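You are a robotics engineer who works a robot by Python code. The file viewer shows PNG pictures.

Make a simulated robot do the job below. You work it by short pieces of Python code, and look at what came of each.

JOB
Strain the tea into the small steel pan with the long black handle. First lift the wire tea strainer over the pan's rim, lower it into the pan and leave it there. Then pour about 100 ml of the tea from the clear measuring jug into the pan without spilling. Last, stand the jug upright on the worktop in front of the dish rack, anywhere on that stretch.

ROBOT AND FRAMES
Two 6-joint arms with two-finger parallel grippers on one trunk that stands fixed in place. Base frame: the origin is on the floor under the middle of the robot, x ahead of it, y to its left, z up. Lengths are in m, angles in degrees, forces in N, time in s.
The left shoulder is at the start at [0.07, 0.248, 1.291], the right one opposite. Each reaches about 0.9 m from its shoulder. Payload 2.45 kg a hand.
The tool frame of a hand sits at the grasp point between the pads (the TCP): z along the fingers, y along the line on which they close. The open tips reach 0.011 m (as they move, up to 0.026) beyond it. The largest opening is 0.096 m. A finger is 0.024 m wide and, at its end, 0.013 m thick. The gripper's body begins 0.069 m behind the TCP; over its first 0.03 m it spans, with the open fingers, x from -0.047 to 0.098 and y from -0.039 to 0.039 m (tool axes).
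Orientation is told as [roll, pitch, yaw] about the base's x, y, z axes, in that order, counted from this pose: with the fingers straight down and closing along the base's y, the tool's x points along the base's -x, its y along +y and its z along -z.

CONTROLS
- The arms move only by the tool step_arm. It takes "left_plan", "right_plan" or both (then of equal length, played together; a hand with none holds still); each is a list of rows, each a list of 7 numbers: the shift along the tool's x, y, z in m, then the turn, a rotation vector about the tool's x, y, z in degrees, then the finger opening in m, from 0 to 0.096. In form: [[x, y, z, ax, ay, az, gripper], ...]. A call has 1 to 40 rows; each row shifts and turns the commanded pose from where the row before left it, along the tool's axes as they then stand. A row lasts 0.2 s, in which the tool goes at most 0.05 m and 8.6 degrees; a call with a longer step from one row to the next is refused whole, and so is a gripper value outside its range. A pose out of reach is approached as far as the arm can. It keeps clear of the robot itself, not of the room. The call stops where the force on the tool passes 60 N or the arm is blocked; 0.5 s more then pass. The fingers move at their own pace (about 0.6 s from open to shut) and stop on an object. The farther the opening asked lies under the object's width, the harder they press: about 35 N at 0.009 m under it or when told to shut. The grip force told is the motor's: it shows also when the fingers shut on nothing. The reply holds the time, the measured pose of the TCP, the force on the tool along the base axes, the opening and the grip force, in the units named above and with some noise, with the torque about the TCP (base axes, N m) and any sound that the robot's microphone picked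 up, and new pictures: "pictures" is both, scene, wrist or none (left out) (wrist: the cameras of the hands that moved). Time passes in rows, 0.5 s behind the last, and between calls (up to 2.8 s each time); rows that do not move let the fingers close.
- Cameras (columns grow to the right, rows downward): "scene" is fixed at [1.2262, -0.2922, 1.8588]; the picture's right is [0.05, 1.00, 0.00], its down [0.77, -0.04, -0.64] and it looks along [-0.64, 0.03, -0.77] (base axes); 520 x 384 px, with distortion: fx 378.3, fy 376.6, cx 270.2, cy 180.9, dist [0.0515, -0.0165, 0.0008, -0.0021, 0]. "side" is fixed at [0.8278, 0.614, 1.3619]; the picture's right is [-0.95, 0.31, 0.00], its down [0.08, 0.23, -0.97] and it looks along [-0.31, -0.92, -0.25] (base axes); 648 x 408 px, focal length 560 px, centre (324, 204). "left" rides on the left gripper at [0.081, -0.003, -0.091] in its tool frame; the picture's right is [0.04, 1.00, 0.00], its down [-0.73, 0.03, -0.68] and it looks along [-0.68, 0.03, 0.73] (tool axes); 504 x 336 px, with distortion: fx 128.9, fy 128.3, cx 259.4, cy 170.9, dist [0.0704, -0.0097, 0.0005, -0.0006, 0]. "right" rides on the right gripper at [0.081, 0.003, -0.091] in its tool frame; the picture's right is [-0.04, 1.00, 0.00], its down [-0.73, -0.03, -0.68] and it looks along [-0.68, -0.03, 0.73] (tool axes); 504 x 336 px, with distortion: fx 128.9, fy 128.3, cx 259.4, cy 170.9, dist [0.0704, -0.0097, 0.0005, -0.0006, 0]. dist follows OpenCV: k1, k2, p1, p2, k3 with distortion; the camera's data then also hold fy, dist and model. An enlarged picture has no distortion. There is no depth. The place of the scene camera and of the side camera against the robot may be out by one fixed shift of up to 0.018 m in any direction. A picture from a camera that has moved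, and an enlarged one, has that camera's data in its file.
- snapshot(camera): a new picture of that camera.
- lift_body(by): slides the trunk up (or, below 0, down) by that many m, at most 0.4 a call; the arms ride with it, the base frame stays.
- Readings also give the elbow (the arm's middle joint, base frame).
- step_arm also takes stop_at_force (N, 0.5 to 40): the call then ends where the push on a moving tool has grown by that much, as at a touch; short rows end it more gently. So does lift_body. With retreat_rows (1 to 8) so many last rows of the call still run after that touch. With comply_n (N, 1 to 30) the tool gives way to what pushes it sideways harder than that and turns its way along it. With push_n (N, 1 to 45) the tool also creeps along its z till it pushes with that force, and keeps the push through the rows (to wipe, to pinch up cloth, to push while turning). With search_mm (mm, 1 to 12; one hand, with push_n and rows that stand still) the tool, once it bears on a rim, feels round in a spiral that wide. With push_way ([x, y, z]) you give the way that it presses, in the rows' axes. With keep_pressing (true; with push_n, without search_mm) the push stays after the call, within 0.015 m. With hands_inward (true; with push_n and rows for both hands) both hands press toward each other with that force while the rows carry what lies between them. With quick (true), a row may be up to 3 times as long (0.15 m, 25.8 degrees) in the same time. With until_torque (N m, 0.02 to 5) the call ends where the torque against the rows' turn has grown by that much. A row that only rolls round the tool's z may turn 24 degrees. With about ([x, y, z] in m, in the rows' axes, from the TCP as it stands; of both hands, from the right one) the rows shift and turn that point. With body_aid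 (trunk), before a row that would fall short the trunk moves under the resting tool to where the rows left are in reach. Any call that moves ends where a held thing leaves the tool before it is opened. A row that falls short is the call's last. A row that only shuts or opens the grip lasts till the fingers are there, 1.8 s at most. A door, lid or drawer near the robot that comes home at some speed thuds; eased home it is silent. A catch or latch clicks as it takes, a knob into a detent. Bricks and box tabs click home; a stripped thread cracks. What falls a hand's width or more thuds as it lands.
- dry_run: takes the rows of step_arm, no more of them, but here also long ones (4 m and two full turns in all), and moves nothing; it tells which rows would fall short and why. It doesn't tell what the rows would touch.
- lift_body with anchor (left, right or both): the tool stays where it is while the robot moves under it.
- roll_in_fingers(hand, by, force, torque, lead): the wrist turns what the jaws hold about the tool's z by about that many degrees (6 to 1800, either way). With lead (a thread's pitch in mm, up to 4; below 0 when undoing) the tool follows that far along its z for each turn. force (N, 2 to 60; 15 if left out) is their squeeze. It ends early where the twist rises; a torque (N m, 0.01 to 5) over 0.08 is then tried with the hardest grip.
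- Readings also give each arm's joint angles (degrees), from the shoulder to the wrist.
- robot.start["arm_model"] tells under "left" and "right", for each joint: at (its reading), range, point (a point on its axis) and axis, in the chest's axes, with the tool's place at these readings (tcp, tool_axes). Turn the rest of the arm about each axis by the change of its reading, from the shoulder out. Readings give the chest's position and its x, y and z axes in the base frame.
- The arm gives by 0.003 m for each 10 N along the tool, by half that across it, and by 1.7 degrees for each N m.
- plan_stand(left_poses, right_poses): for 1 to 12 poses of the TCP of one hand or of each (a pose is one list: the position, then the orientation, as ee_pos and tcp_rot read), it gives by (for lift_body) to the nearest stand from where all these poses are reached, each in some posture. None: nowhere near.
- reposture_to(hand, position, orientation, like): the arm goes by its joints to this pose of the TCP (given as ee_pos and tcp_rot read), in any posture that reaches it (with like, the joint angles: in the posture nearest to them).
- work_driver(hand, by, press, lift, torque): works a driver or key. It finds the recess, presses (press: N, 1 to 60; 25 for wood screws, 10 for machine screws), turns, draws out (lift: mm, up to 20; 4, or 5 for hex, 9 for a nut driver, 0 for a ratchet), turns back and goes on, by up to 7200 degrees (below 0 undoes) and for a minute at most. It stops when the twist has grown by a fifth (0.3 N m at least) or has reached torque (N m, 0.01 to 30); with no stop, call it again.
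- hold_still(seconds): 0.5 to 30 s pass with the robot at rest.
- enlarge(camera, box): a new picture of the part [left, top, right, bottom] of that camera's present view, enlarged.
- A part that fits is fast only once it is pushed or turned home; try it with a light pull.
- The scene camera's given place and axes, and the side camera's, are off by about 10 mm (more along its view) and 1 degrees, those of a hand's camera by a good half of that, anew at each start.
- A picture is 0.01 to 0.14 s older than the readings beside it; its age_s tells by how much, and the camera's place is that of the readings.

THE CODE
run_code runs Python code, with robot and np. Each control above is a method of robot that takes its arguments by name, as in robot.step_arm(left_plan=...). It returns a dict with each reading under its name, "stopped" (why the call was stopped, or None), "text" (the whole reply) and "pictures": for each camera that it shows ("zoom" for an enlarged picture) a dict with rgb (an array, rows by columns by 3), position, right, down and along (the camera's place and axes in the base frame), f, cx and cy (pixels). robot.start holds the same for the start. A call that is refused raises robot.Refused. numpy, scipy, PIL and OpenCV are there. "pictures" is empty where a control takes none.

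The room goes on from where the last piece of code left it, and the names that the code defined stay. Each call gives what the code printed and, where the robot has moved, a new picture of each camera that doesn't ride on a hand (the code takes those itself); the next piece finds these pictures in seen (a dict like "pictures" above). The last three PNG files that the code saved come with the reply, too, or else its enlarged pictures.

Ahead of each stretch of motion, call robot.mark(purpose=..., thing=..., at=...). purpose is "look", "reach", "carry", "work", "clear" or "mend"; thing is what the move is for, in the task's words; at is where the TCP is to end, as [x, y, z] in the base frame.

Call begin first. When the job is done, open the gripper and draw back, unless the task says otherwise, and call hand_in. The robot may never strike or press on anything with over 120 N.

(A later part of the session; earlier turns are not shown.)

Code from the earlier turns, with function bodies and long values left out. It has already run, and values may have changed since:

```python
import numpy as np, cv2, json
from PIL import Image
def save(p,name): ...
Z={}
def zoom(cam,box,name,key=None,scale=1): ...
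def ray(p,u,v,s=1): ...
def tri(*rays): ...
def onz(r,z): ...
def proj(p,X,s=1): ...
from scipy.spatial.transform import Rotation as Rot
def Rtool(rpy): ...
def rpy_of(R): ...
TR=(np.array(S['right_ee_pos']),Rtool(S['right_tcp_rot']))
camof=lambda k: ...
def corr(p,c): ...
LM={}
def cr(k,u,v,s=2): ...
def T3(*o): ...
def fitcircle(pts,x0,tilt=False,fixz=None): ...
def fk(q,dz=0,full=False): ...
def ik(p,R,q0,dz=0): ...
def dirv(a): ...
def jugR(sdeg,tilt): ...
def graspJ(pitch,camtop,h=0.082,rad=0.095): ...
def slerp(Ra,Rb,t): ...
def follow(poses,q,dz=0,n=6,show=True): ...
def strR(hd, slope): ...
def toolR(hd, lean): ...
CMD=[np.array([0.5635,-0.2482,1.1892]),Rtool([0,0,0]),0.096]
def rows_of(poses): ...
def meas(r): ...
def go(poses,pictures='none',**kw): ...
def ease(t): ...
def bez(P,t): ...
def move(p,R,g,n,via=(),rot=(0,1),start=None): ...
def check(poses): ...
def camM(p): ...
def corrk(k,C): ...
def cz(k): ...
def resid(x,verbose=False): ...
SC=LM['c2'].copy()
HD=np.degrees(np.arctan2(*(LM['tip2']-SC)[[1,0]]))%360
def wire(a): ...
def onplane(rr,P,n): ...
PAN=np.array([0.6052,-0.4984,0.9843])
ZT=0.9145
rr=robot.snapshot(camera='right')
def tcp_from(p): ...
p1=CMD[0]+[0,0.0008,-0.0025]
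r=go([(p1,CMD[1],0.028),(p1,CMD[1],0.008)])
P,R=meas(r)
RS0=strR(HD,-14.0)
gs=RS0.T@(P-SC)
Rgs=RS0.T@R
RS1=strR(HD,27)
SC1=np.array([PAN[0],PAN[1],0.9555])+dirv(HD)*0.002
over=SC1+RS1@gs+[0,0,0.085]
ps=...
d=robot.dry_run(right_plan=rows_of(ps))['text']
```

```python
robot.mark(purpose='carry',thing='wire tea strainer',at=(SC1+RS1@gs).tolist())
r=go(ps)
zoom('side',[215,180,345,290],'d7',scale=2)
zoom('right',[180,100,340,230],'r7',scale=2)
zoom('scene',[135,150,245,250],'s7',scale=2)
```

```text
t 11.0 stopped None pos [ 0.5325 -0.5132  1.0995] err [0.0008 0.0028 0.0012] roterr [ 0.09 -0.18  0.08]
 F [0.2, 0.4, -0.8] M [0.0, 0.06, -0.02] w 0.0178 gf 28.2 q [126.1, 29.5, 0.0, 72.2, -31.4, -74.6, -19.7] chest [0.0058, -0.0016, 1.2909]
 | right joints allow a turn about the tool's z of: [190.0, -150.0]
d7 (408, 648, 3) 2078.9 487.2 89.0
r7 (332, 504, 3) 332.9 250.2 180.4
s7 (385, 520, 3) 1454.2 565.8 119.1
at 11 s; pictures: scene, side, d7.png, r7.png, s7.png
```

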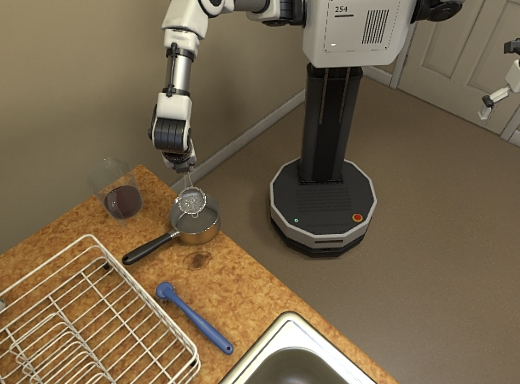

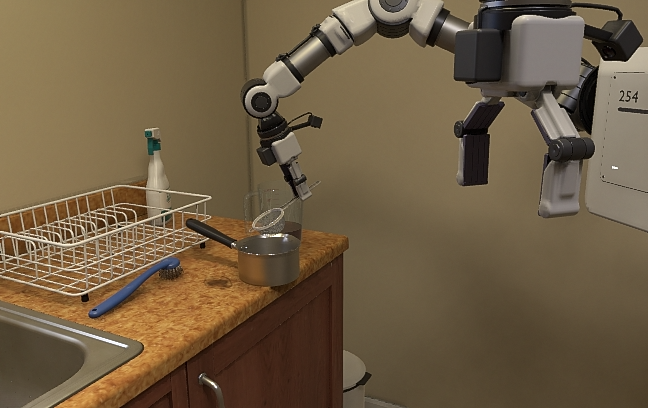

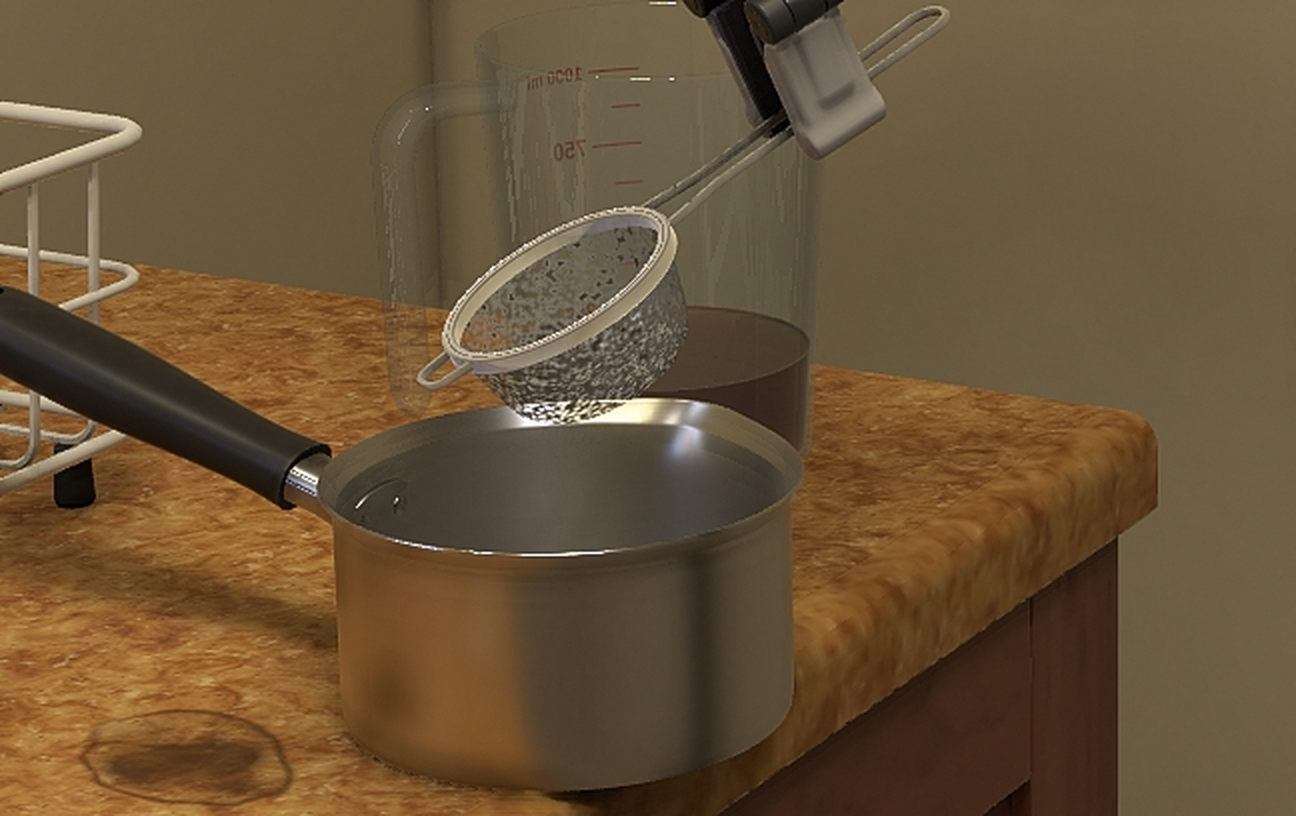

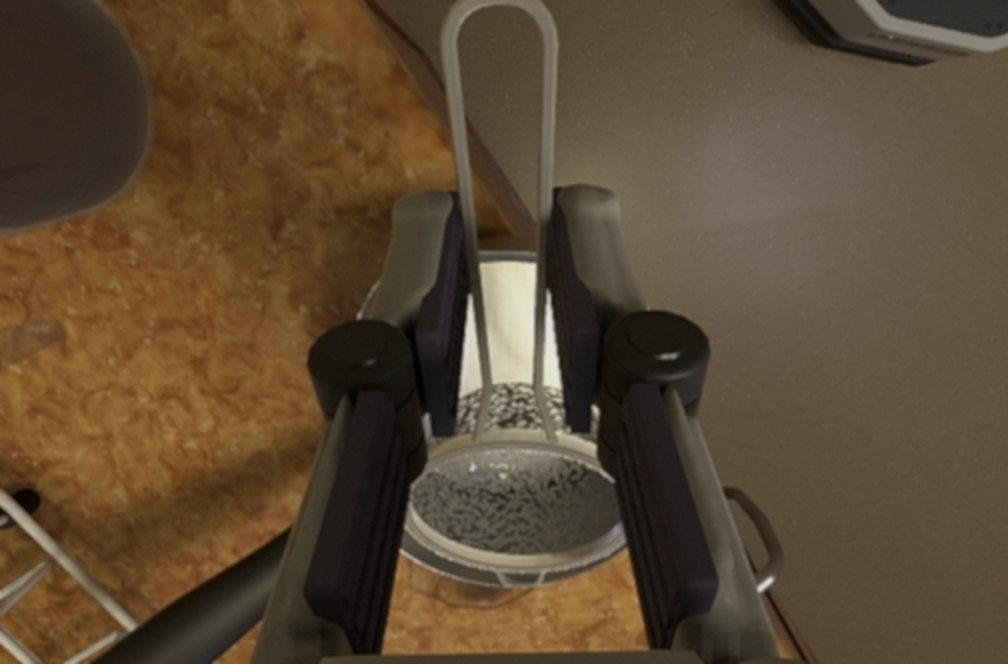

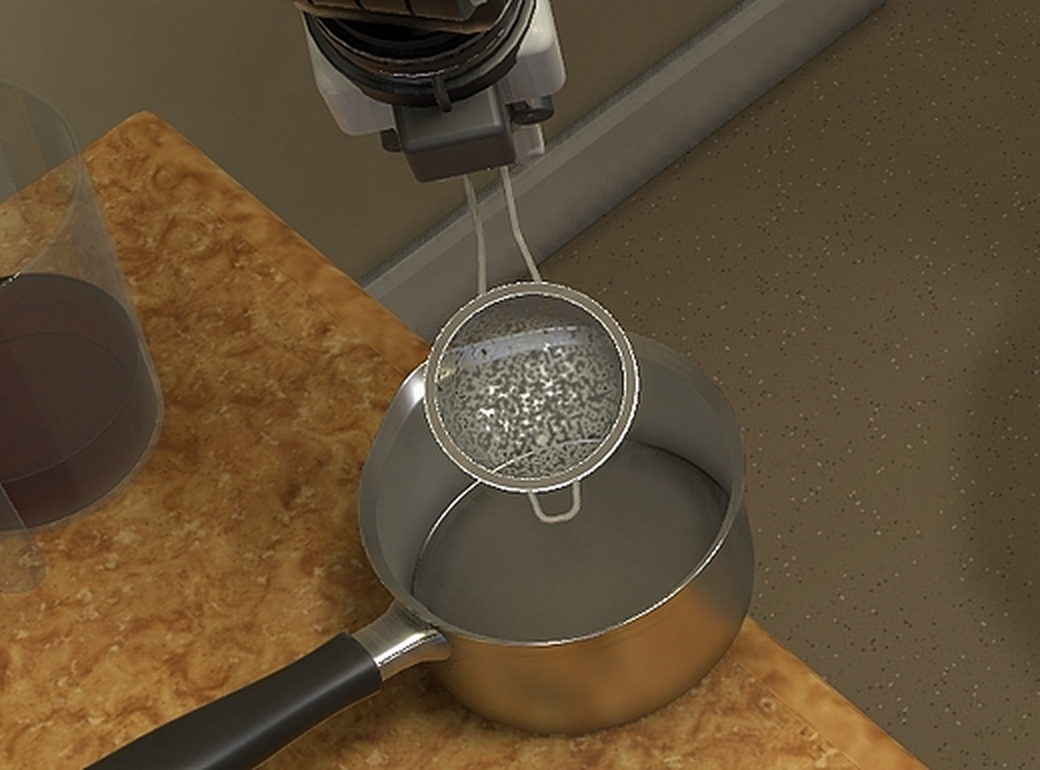

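```python
x,e=fitcircle({'sp':[(469,290),(490,370),(560,432),(670,450),(780,415),(860,340),(887,250),(860,170),(790,120),(710,103)],'dp':[(518,372),(560,416),(680,446),(800,452),(950,438),(1060,402),(1109,350),(600,302),(700,276)],'rp':[(663,350),(640,410),(560,435),(470,412),(380,355),(640,270),(560,178)]},[0.6,-0.49,0.985,0.06]); print('pan',x,e); PAN=x[:3].copy()
print('pan now',fitcircle({'s7':[(359,510),(400,598),(470,635),(550,644),(650,620),(720,555),(745,470)],'d7':[(318,490),(360,527),(450,548),(560,554),(700,535),(803,470)]},[0.6,-0.49,0.985,0.06]))
print('pan inner bottom',fitcircle({'sp':[(526,390),(560,308),(640,248),(730,226),(810,242),(865,283)],'rp':[(422,122),(415,180),(450,260),(520,320),(600,354),(640,358)]},[0.6,-0.49,0.92,0.055]))
c7=T3(('s7',531,386),('d7',557,283)); print('bowl c',c7)
print('hook',T3(('s7',556,519),('d7',423,384)),'tip',T3(('d7',942,10),('r7',498,0)))
P,R=tcp_from(Z['r7']); print(P,'model bowl',P-R@Rgs.T@gs)
print('bottom',onplane(cr('d7',565,423),c7[0],dirv(HD+90)))
print(T3(('s7',481,232),('d7',676,186)),T3(('s7',517,232),('d7',709,180)))
```

```text
pan [ 0.6051 -0.4982  0.9841  0.0683] [ 0.2 -0.2  0.5  0.5 -0.1 -0.5 -0.4  0.1 -0.4  0.1 -0.2 -0.3 -0.5 -0.3  0.2  0.2  0.4  0.2  0.4 -0.2  0.5  0.4 -0.3 -0.9  0.2  0.1]
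pan now (array([ 0.6056, -0.4974,  0.9852,  0.0689]), array([ 0.5,  0. , -0.7, -0.1,  2.2,  1. , -1.5, -0.9, -0.6, -0.6,  0. ,  0.2,  0.2]))
pan inner bottom (array([ 0.605 , -0.4985,  0.9174,  0.0634]), array([ 0. ,  0.3, -0.2,  0.4,  0. , -0.3, -0.3,  0. ,  1.2, -1.3, -0.8,  1. ]))
bowl c (array([ 0.6051, -0.4966,  1.041 ]), [0.0005331751555915601, 0.0005331751555916977])
hook (array([ 0.6451, -0.4885,  1.018 ]), [0.000122512861576254, 0.00012251286157631907]) tip (array([ 0.483 , -0.5249,  1.105 ]), [0.0006216404080900647, 0.0006216404080901415])
[ 0.5319 -0.5141  1.0984] model bowl [ 0.6036 -0.4968  1.0408]
bottom [ 0.6037 -0.4969  0.9999]
(array([ 0.5624, -0.5132,  1.0649]), [0.0045218309684982695, 0.00452183096849852]) (array([ 0.5588, -0.5011,  1.0664]), [0.00034422743816985094, 0.000344227438169636])
at 11 s; pictures: none, as the robot has not moved
```

```python
gs=strR(HD,27).T@(CMD[0]-c7[0])   # commanded TCP relative to the measured bowl
RS1=strR(HD,24.8); SC1=np.array([PAN[0],PAN[1],0.9565])+dirv(HD)*0.002
tgt=SC1+RS1@gs; print(tgt-CMD[0])
ps=move(tgt,RS1@Rgs,0.008,9); check(ps)
robot.mark(purpose='carry',thing='wire tea strainer',at=tgt.tolist())
r=go(ps)
zoom('side',[225,200,335,280],'d8',scale=2)
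zoom('scene',[150,165,240,250],'s8',scale=2)
```

```text
[-0.0041 -0.0026 -0.0875]
rows 9 max step 0.0145 max turn 0.37
t 13.2 stopped None pos [ 0.5257 -0.5181  1.0139] err [-0.0019  0.0005  0.003 ] roterr [ 0.05  0.01 -0.02]
 F [0.5, 0.2, 3.1] M [0.0, 0.02, -0.02] w 0.0178 gf 28.2 q [118.0, 30.5, 0.0, 73.3, -30.6, -63.5, -19.3] chest [0.0059, -0.0013, 1.2909]
 | right joints allow a turn about the tool's z of: [190.0, -150.0]
d8 (408, 648, 3) 2858.5 548.4 20.4
s8 (385, 520, 3) 1711.0 597.9 72.1
at 13 s; pictures: scene, side, d8.png, s8.png
```

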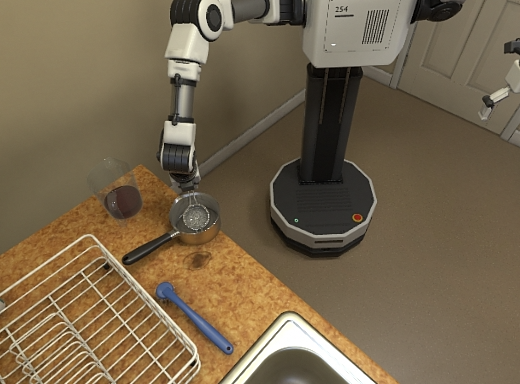

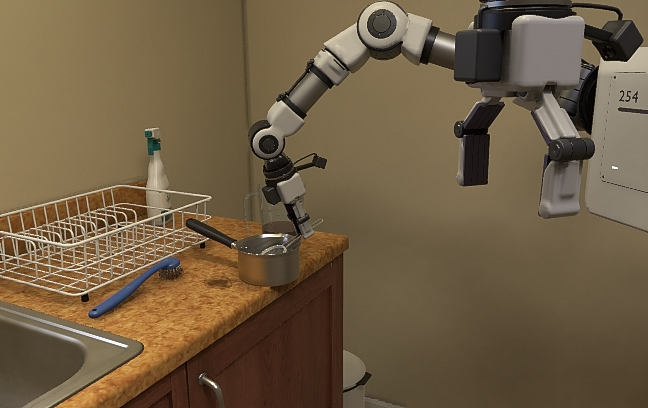

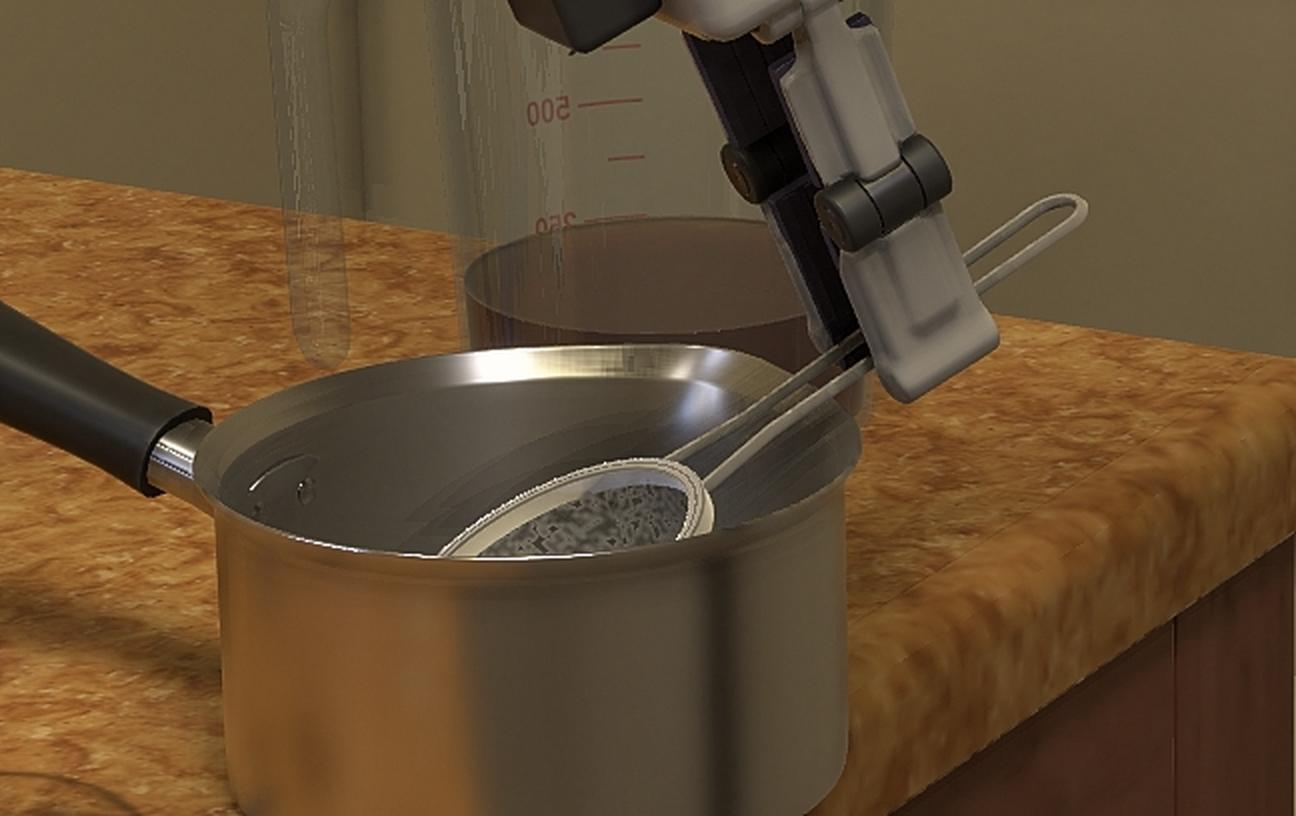

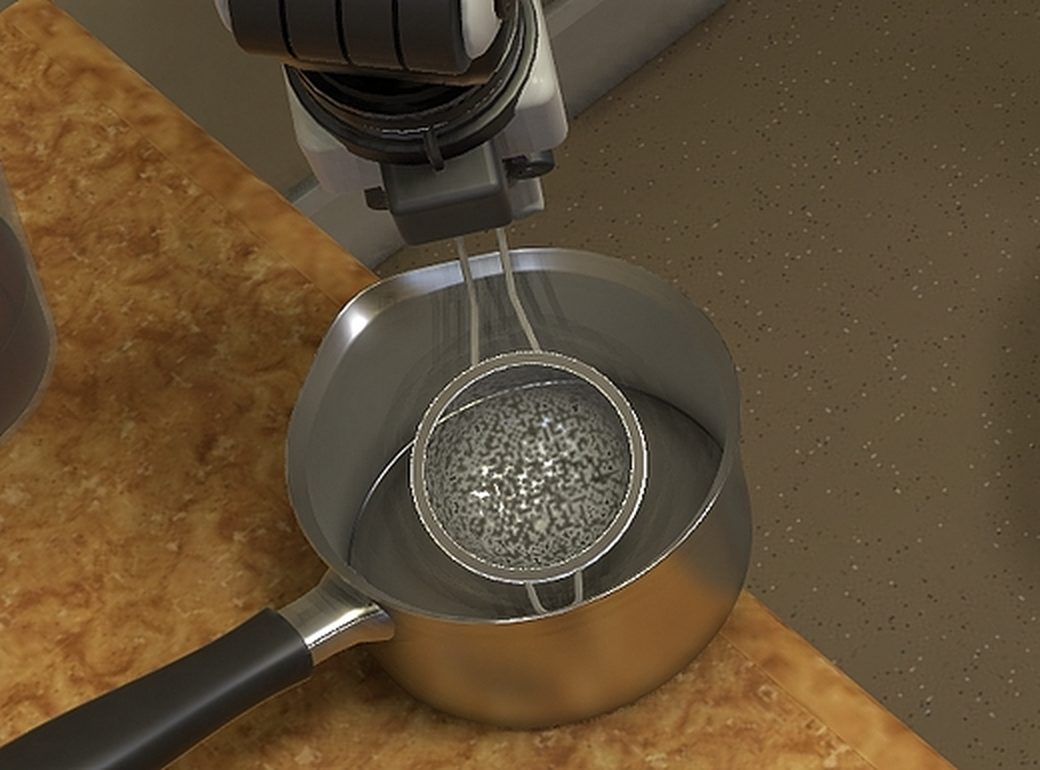

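```python
zoom('scene',[80,160,160,235],'s9',scale=2)
zoom('side',[235,180,300,250],'d9',scale=2)
rr=robot.snapshot(camera='right'); Z['r9']=rr['pictures']['right']; Image.fromarray(Z['r9']['rgb']).resize((1008,672),Image.LANCZOS).save('r9.png')
```

```text
s9 (385, 520, 3) 1946.6 1023.8 107.3
d9 (408, 648, 3) 3266.8 653.3 139.9
at 13 s; pictures: s9.png, d9.png, r9.png
```

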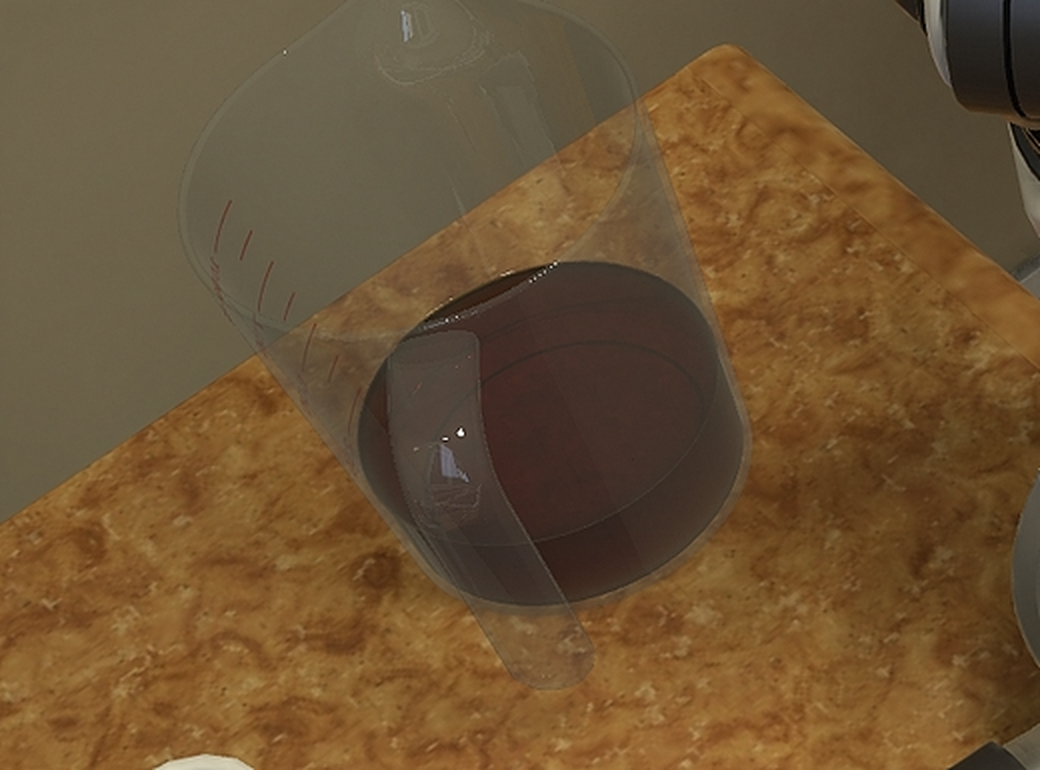

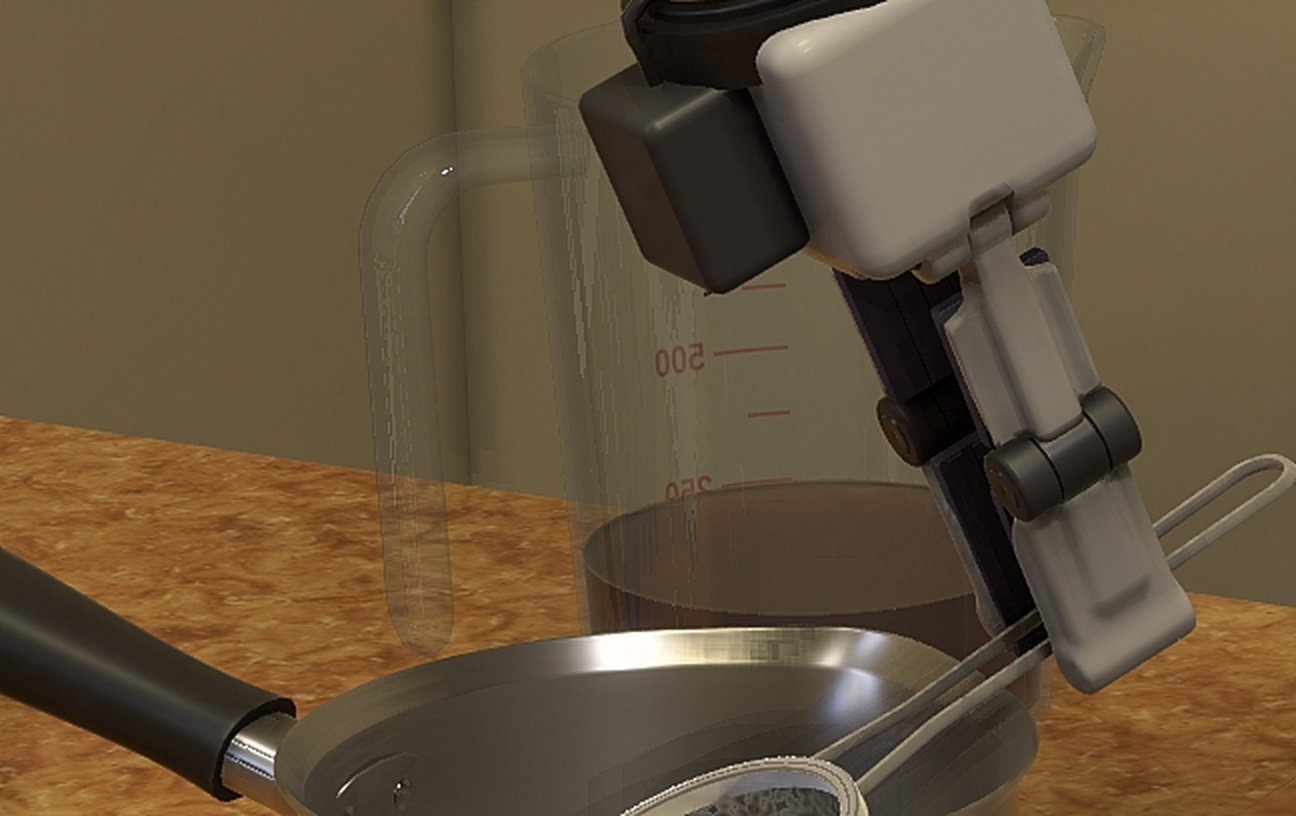

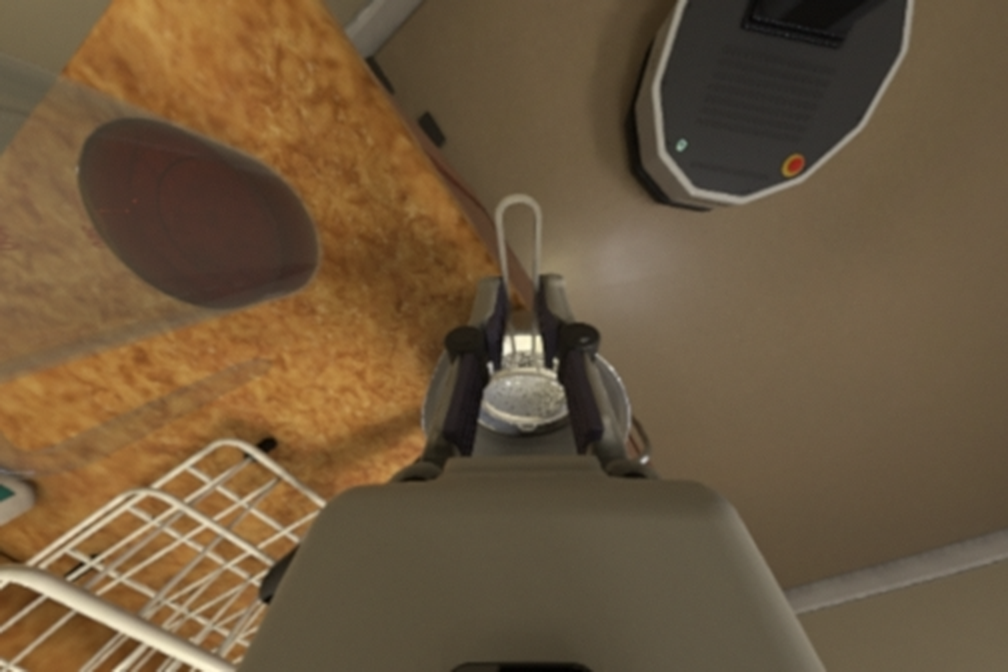

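```python
xr,e=fitcircle({'sj':[(176,310),(195,245),(190,370),(250,420),(340,434),(440,412),(525,365),(585,295),(608,230),(590,170)],'dj':[(423,135),(470,101),(560,84),(660,79),(480,166),(585,180),(655,181),(760,172)]},[0.51,-0.72,1.06,0.055]); print('rim',xr)
xl,e=fitcircle({'sj':[(343,525),(375,450),(470,380),(550,361),(630,380),(680,450),(650,545),(560,605),(470,626)],'dj':[(473,537),(520,497),(600,482),(680,478),(780,488),(860,527),(800,571),(680,589),(560,581)]},[0.51,-0.72,0.95,0.05]); print('liq',xl,e)
JUG=np.array([(xr[0]+xl[0])/2,(xr[1]+xl[1])/2,ZT]); print(JUG)
# handle plane through the scene-view centre line
def plane(k,a,b):
    o,d1=cr(k,*a);_,d2=cr(k,*b);n=np.cross(d1,d2);return o,n/np.linalg.norm(n)
o,n=plane('s9',(478,545),(549,662))
for uv in[(396,280),(403,380),(412,480),(421,580),(425,630)]:
    X=onplane(cr('d9',*uv),o,n); v=X-JUG; print(X,np.hypot(v[0],v[1]).round(4),np.degrees(np.arctan2(v[1],v[0])).round(1))
v=LM['spout']-JUG; print('spout',np.hypot(v[0],v[1]),np.degrees(np.arctan2(v[1],v[0]))%360,v[2])
SD=193.7
def inj(k,u,v): 
    X=onplane(cr(k,u,v),JUG,dirv(SD+90)); return jugR(SD,0).T@(X-JUG)
for uv in[(370,380),(436,380),(384,560),(452,560),(490,128),(490,184),(425,660),(555,380)]: print(uv,inj('d9',*uv))
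print('lip',inj('dj',907,100),'under',inj('dj',893,160),inj('dj',882,230),inj('dj',876,400),inj('dj',866,660))
# graduation marks on the far wall
for nm,uv in {'1000':(635,167),'875':(637,216),'750':(638,265),'625':(640,316),'500':(642,368),'375':(644,422),'250':(646,477)}.items():
    o_,d=cr('dj',*uv); f=lambda t:np.hypot(*(o_+d*t-JUG)[:2])-(0.0487+((o_+d*t)[2]-ZT)*0.069)
    from scipy.optimize import brentq
    t0=np.linalg.norm(JUG+[0,0,0.08]-o_); t=brentq(f,t0,t0+0.2); print(nm,(o_+d*t-JUG))
```

```text
rim [ 0.525  -0.7195  1.0589  0.059 ]
liq [ 0.5245 -0.7188  0.9513  0.0499] [ 0.7 -0.7 -0.8 -0.1 -0.5 -0.2  0.8 -0.7  0.2 -0.5  1.   0.4  0.1 -0.3  1.1  0.5  0.1 -0.6]
[ 0.5248 -0.7191  0.9145]
[ 0.616  -0.6984  1.0234] 0.0935 12.8
[ 0.6154 -0.6985  1.0018] 0.093 12.8
[ 0.6143 -0.6989  0.98  ] 0.0919 12.7
[ 0.6133 -0.6993  0.9579] 0.0907 12.7
[ 0.6129 -0.6994  0.9468] 0.0903 12.6
spout 0.07326473526337335 193.26215246916644 0.14262196319309062
(370, 380) [-0.1009  0.      0.0888]
(436, 380) [-0.0862 -0.      0.0866]
(384, 560) [-0.0996 -0.      0.0497]
(452, 560) [-0.0842 -0.      0.0471]
(490, 128) [-0.0717 -0.      0.1387]
(490, 184) [-0.0722 -0.      0.1269]
(425, 660) [-0.0913 -0.      0.0263]
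(555, 380) [-0.0591 -0.      0.0826]
lip [ 0.0749 -0.      0.1429] under [ 0.0704 -0.      0.1273] [ 0.0668 -0.      0.1088] [ 0.0641 -0.      0.0628] [ 0.0598 -0.     -0.0088]
1000 [-0.0081 -0.0565  0.1213]
875 [-0.0081 -0.0556  0.1081]
750 [-0.0078 -0.0547  0.0949]
625 [-0.0078 -0.0537  0.081 ]
500 [-0.0077 -0.0528  0.0668]
375 [-0.0076 -0.0517  0.0521]
250 [-0.0075 -0.0507  0.037 ]
at 13 s; pictures: none, as the robot has not moved
```

```python
SD=193.0
def graspJ2(pitch=33,h=0.082,rad=0.0928,deep=0.007,sl=2.4):
    g,Rg=graspJ(pitch,1,h,rad); Rg=Rot.from_euler('y',-sl,degrees=True).as_matrix()@Rg
    return g-Rg[:,2]*deep,Rg
g,Rg=graspJ2(); Rj=jugR(SD,0); Pgj=JUG+Rj@g; Rgj=Rj@Rg; print(Pgj,Rgj,Rot.from_euler('y',-2.4,degrees=True).apply([0,0,1]))
prej=Pgj-Rgj[:,2]*0.065
robot.mark(purpose='clear',thing='wire tea strainer',at=(CMD[0]-CMD[1][:,2]*0.05).tolist())
ps0=[(CMD[0].copy(),CMD[1],0.028)]
ps=move(prej,Rgj,0.028,22,via=[CMD[0]-CMD[1][:,2]*0.07,CMD[0]-CMD[1][:,2]*0.13,prej-Rgj[:,2]*0.07+[0,0,0.03]],rot=(0.12,1.0)); check(ps0+ps)
q=np.array(r['right_joint angles'])
for p,R_,g_ in ps[1::2]:
    q,e=ik(p,R_,q); print(p,'tip',p+R_[:,2]*0.025,'box',p+R_@[-0.056,0,-0.08],q.round(0),round(e,1))
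d=robot.dry_run(right_plan=rows_of(ps0+ps))['text']; print(d)
```

```text
[ 0.614  -0.6925  1.0003] [[ 0.1567 -0.9735  0.1664]
 [-0.5228 -0.2248 -0.8223]
 [ 0.8379  0.0419 -0.5442]] [-0.0419  0.      0.9991]
rows 23 max step 0.0158 max turn 7.41
[ 0.53   -0.5181  1.0169] tip [ 0.5208 -0.5201  0.9937] box [ 0.61   -0.4995  1.0698] [117.  30.   0.  70. -29. -65. -21.] 0.0
[ 0.5364 -0.5168  1.0329] tip [ 0.5271 -0.5193  1.0098] box [ 0.6163 -0.4961  1.0852] [118.  29.   0.  70. -29. -67. -21.] 0.0
[ 0.5457 -0.5162  1.0547] tip [ 0.5361 -0.5204  1.032 ] box [ 0.6242 -0.4857  1.104 ] [119.  27.   0.  69. -32. -70. -24.] 0.0
[ 0.5564 -0.5191  1.0767] tip [ 0.5468 -0.5262  1.0547] box [ 0.6306 -0.4732  1.1206] [120.  24.   0.  68. -37. -72. -29.] 0.0
[ 0.5674 -0.5285  1.0928] tip [ 0.5586 -0.5392  1.072 ] box [ 0.6324 -0.4651  1.1288] [120.  22.   0.  69. -45. -71. -35.] 0.0
[ 0.5778 -0.546   1.0982] tip [ 0.5706 -0.5603  1.0789] box [ 0.628  -0.4666  1.1248] [120.  21.   0.  71. -55. -68. -40.] 0.0
[ 0.5867 -0.57    1.0919] tip [ 0.5821 -0.5871  1.0743] box [ 0.6181 -0.4791  1.1088] [120.  22.   0.  75. -67. -64. -44.] 0.0
[ 0.5938 -0.5959  1.0764] tip [ 0.5923 -0.615   1.0604] box [ 0.6054 -0.4993  1.0847] [119.  24.   0.  78. -81. -59. -44.] 0.0
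[ 0.5989 -0.6185  1.0575] tip [ 0.6003 -0.6387  1.0427] box [ 0.5932 -0.521   1.0593] [117.  26.   0.  80. -95. -55. -44.] 0.0
[ 0.6021 -0.6337  1.0419] tip [ 0.6055 -0.6542  1.028 ] box [ 0.5844 -0.5376  1.0398] [ 115.   28.    0.   81. -104.  -53.  -43.] 0.0
[ 0.6032 -0.6391  1.0357] tip [ 0.6074 -0.6596  1.0221] box [ 0.5811 -0.544   1.0323] [ 114.   29.    0.   81. -108.  -52.  -42.] 0.0
every row is in reach
at 13 s; pictures: scene, side
```

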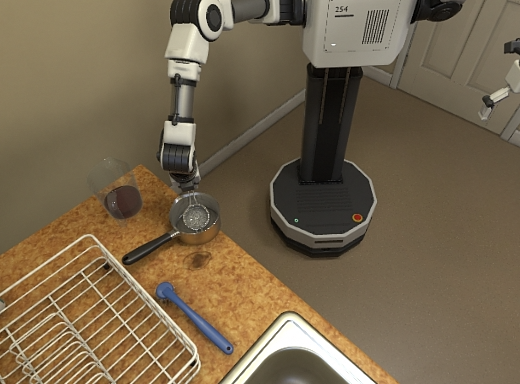

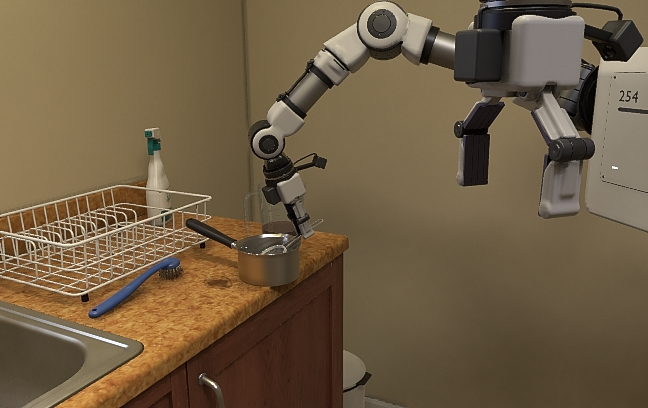

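```python
robot.mark(purpose='clear',thing='wire tea strainer',at=CMD[0].tolist())
r=go(ps0)
assert r['right_gripper_width']>0.024
robot.mark(purpose='reach',thing='clear measuring jug',at=Pgj.tolist())
r=go(ps)
zoom('right',[150,70,370,230],'r10',scale=2)
zoom('scene',[80,150,240,260],'s10',scale=2)
zoom('side',[205,165,335,290],'d10',scale=2)
```

```text
t 14.0 stopped None pos [ 0.5255 -0.5169  1.0126] err [-0.0021  0.0017  0.0017] roterr [ 0.27 -0.14 -0.1 ]
 F [0.1, -0.1, 0.3] M [0.01, 0.0, -0.03] w 0.0276 gf 0.1 q [117.8, 30.4, 0.0, 73.1, -30.4, -63.5, -19.4] chest [0.0058, -0.0015, 1.2909]
 | right joints allow a turn about the tool's z of: [190.0, -150.0]
t 18.8 stopped None pos [ 0.6037 -0.6379  1.0358] err [0.0005 0.0012 0.0001] roterr [ 0.12  0.03 -0.19]
 F [0.4, 0.6, -0.5] M [0.03, 0.01, -0.01] w 0.0276 gf 0.0 q [115.2, 29.5, 0.0, 82.8, -109.1, -53.1, -41.2] chest [0.006, -0.0014, 1.2909]
 | right joints allow a turn about the tool's z of: [210.0, -130.0]
r10 (332, 504, 3) 273.5 250.5 207.5
s10 (385, 520, 3) 1250.4 619.3 112.9
d10 (408, 648, 3) 1829.4 500.3 127.3
at 19 s; pictures: scene, side, r10.png, s10.png, d10.png
```

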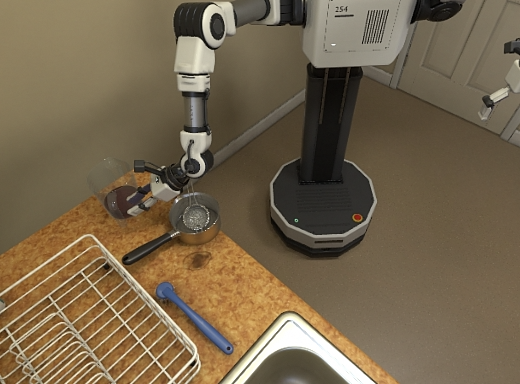

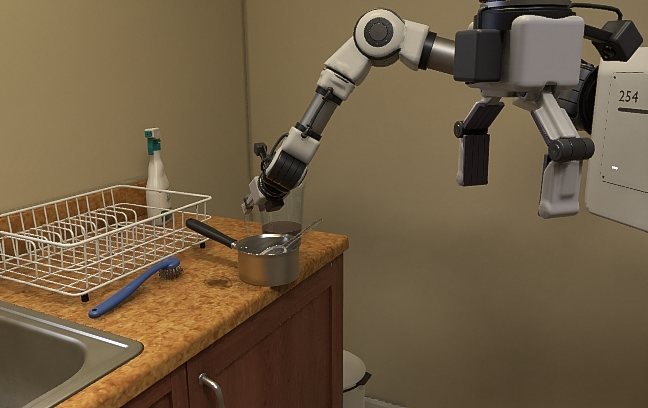

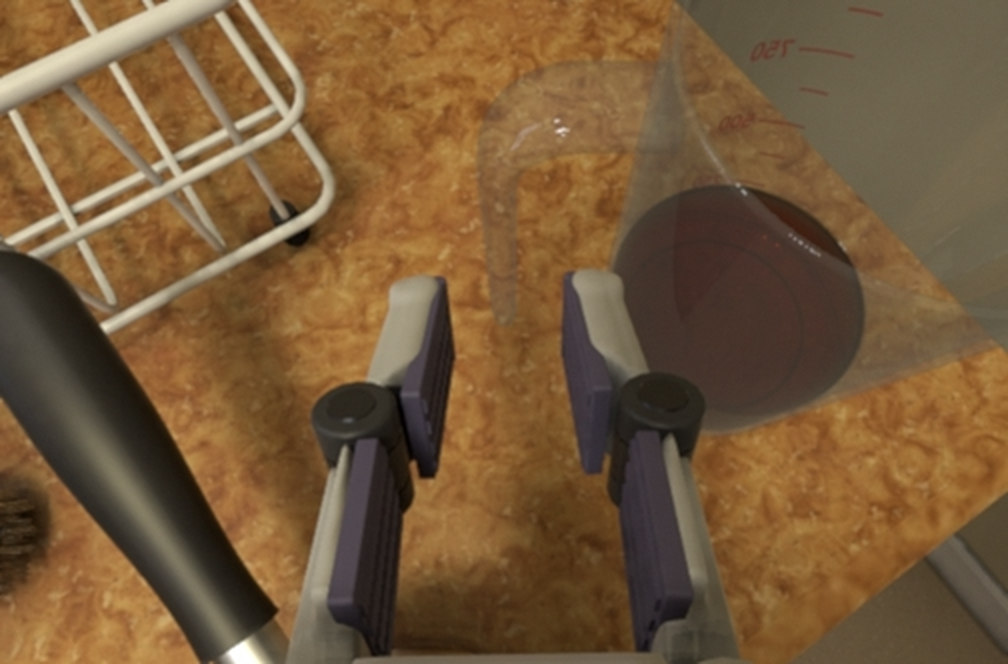

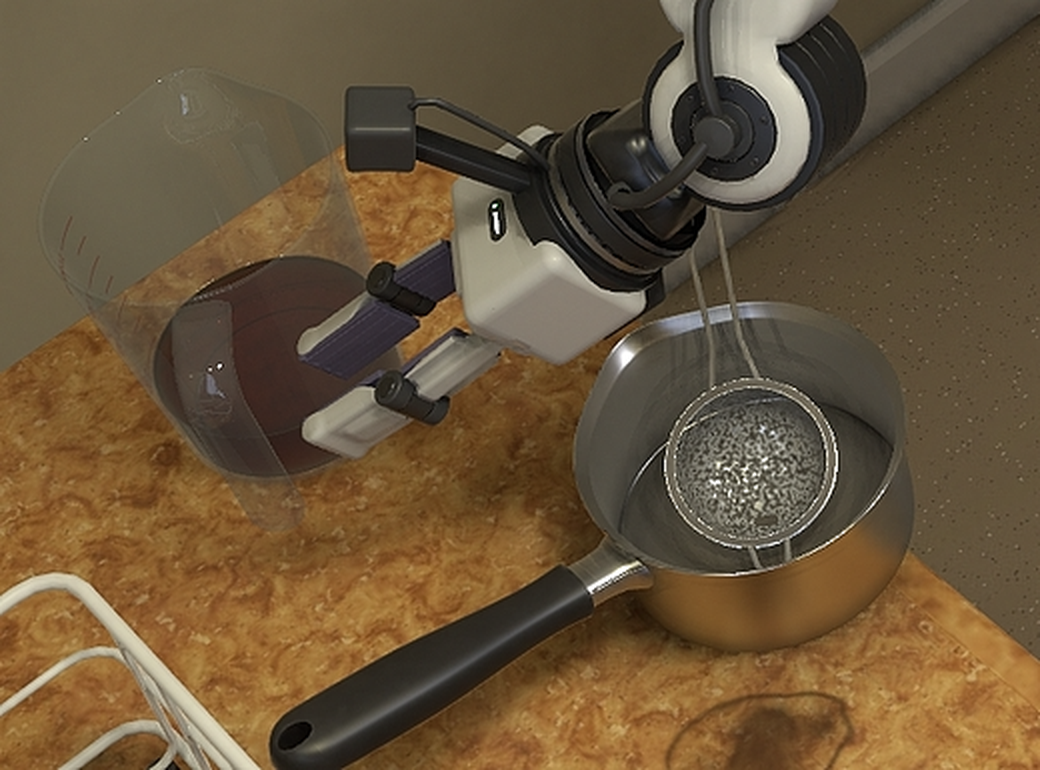

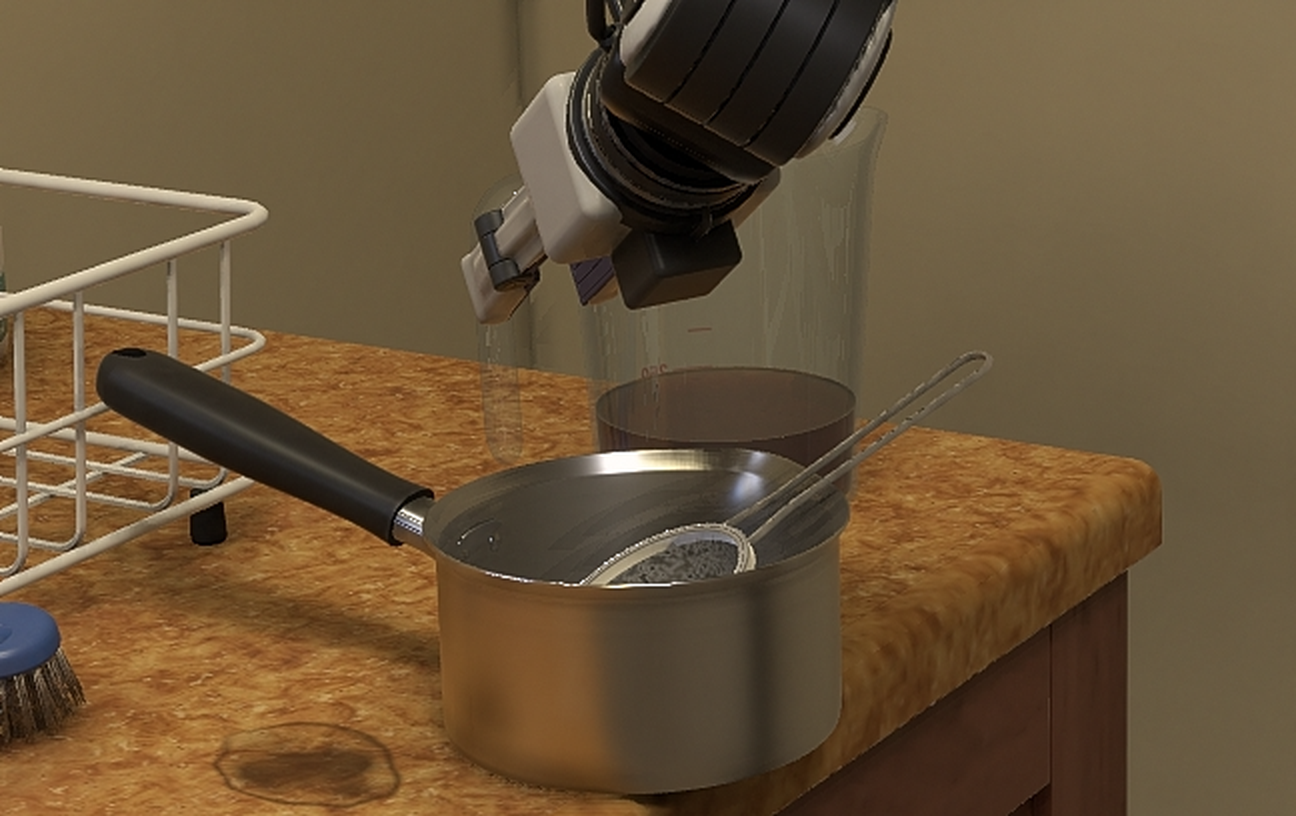

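```python
P,R=tcp_from(Z['r10']); print(P-CMD[0])
Rj=jugR(SD,0)
for uv in[(480,180),(517,180),(485,240),(516,240),(491,300),(515,300),(505,327),(625,205),(645,125)]:
    X=onplane(cr('r10',*uv),JUG,Rj[:,1]); print(uv,'jug',Rj.T@(X-JUG),'tool',R.T@(X-P))
STR=T3(('s10',751,463),('d10',668,566)); print('strainer',STR, T3(('d10',985,356),('s10',700,160)))
```

```text
[-0.0029 -0.001  -0.0013]
(480, 180) jug [-0.0967 -0.      0.1078] tool [ 0.0228 -0.0061  0.0568]
(517, 180) jug [-0.0869 -0.      0.1075] tool [0.0222 0.0037 0.0572]
(485, 240) jug [-0.096   0.      0.0794] tool [-0.001  -0.0067  0.0722]
(516, 240) jug [-0.0863 -0.      0.0791] tool [-0.0016  0.003   0.0727]
(491, 300) jug [-0.0946 -0.      0.0377] tool [-0.036  -0.0071  0.095 ]
(515, 300) jug [-0.0853  0.      0.0373] tool [-0.0367  0.0022  0.0955]
(505, 327) jug [-0.0889 -0.      0.0115] tool [-0.0582 -0.0025  0.1094]
(625, 205) jug [-0.0557 -0.      0.096 ] tool [0.0114 0.0343 0.0643]
(645, 125) jug [-0.0578 -0.      0.126 ] tool [0.0366 0.0335 0.048 ]
strainer (array([ 0.5997, -0.4986,  0.9628]), [0.005367407678567965, 0.005367407678567912]) (array([ 0.4816, -0.5209,  1.0186]), [0.002295186723382819, 0.002295186723383077])
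at 19 s; pictures: none, as the robot has not moved
```

```python
robot.mark(purpose='reach',thing='clear measuring jug',at=Pgj.tolist())
ps=move(Pgj,Rgj,0.028,7); check(ps)
r=go(ps)
zoom('right',[150,70,370,230],'r11',scale=2)
zoom('scene',[75,145,195,240],'s11',scale=2)
P,R=tcp_from(Z['r11']); print(P-CMD[0])
```

```text
rows 7 max step 0.0138 max turn 0.0
t 20.7 stopped None pos [ 0.6152 -0.6935  1.0003] err [ 0.0012 -0.001  -0.    ] roterr [ 0.12  0.03 -0.19]
 F [0.0, 0.2, 0.5] M [0.01, 0.06, 0.05] w 0.0276 gf 0.1 q [106.6, 32.1, 0.0, 69.4, -107.1, -46.7, -46.6] chest [0.0059, -0.0017, 1.2909]
 | right joints allow a turn about the tool's z of: [220.0, -120.0]
r11 (332, 504, 3) 273.5 250.5 207.5
s11 (385, 520, 3) 1531.7 800.5 145.6
[-0.0012 -0.0015 -0.0005]
at 21 s; pictures: scene, side, r11.png, s11.png
```

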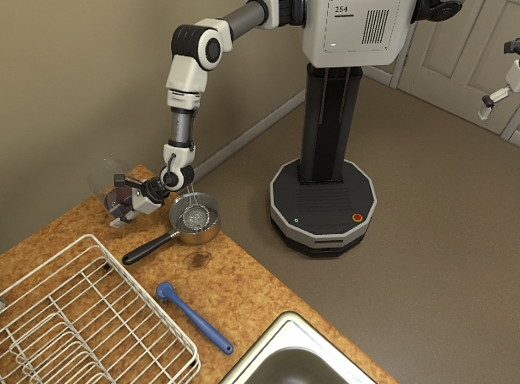

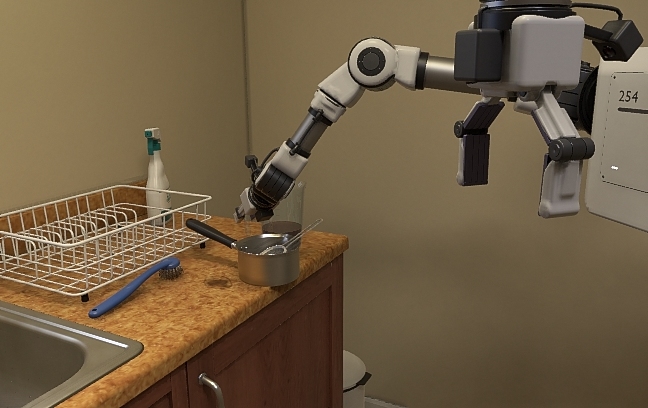

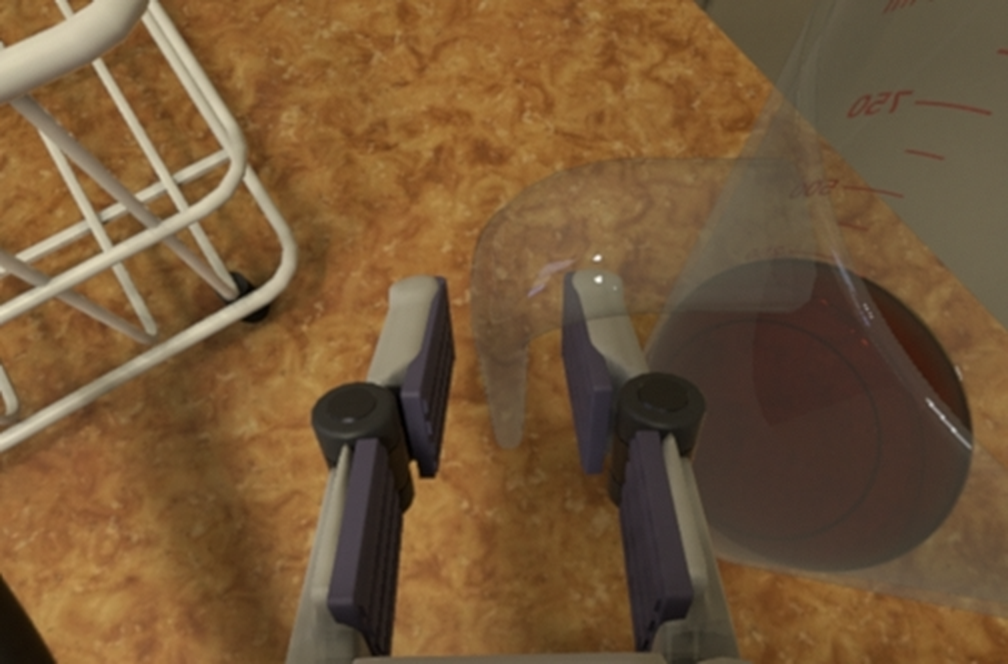

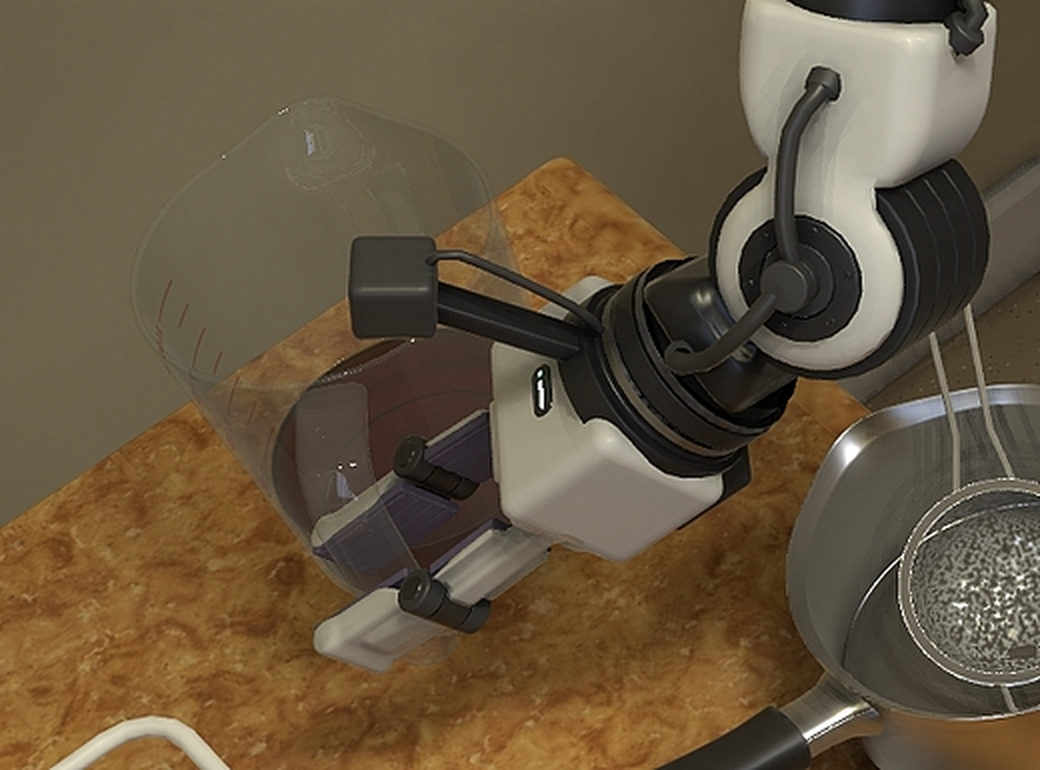

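```python
robot.mark(purpose='reach',thing='clear measuring jug',at=Pgj.tolist())
r=go([(CMD[0].copy(),CMD[1],0.0)])
zoom('right',[150,70,370,230],'r12',scale=2)
zoom('scene',[75,145,195,240],'s12',scale=2)
TG=tcp_from(Z['r12']); print(TG[0]-CMD[0])
# volume held against tilt, for three guesses of the overflow edge
hh,xx=np.meshgrid(np.linspace(0.005,0.144,280),np.linspace(-0.06,0.06,480),indexing='ij')
ri=0.0487+0.057*hh; wid=2*np.sqrt(np.clip(ri**2-xx**2,0,None)); dV=wid*(0.139/279)*(0.12/479)*1e6
def vol(th,edge):
    t=np.radians(th); lev=-edge[0]*np.sin(t)+edge[1]*np.cos(t)
    return dV[(-xx*np.sin(t)+hh*np.cos(t))<lev].sum()
print([ (h,round(dV[hh<h].sum())) for h in(0.0245,0.037,0.0668,0.1213)])
for nm,ed in{'tip':(0.072,0.143),'mid':(0.064,0.143),'circle':(0.057,0.144)}.items():
    print(nm,[(v,round(brentq(lambda t:vol(t,ed)-v,30,89),1)) for v in(250,225,200,175,150,125)])
```

```text
t 21.5 stopped None pos [ 0.6148 -0.6935  1.0005] err [ 0.0008 -0.001   0.0002] roterr [ 0.02  0.01 -0.19]
 F [-0.6, -0.2, -0.5] M [-0.04, 0.01, 0.0] w 0.0098 gf 35.1 q [106.7, 32.2, 0.0, 69.6, -107.1, -46.6, -46.6] chest [0.0059, -0.0018, 1.2909]
 | right joints allow a turn about the tool's z of: [220.0, -120.0]
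r12 (332, 504, 3) 273.5 250.5 207.5
s12 (385, 520, 3) 1531.7 800.5 145.6
[-0.0015 -0.0016 -0.0002]
[(0.0245, 154), (0.037, 253), (0.0668, 504), (0.1213, 1003)]
tip [(250, 58.4), (225, 59.6), (200, 60.9), (175, 62.3), (150, 63.8), (125, 65.4)]
mid [(250, 62.3), (225, 63.6), (200, 65.0), (175, 66.5), (150, 68.0), (125, 69.6)]
circle [(250, 66.6), (225, 67.9), (200, 69.3), (175, 70.8), (150, 72.4), (125, 74.0)]
at 22 s; pictures: scene, side, r12.png, s12.png
```

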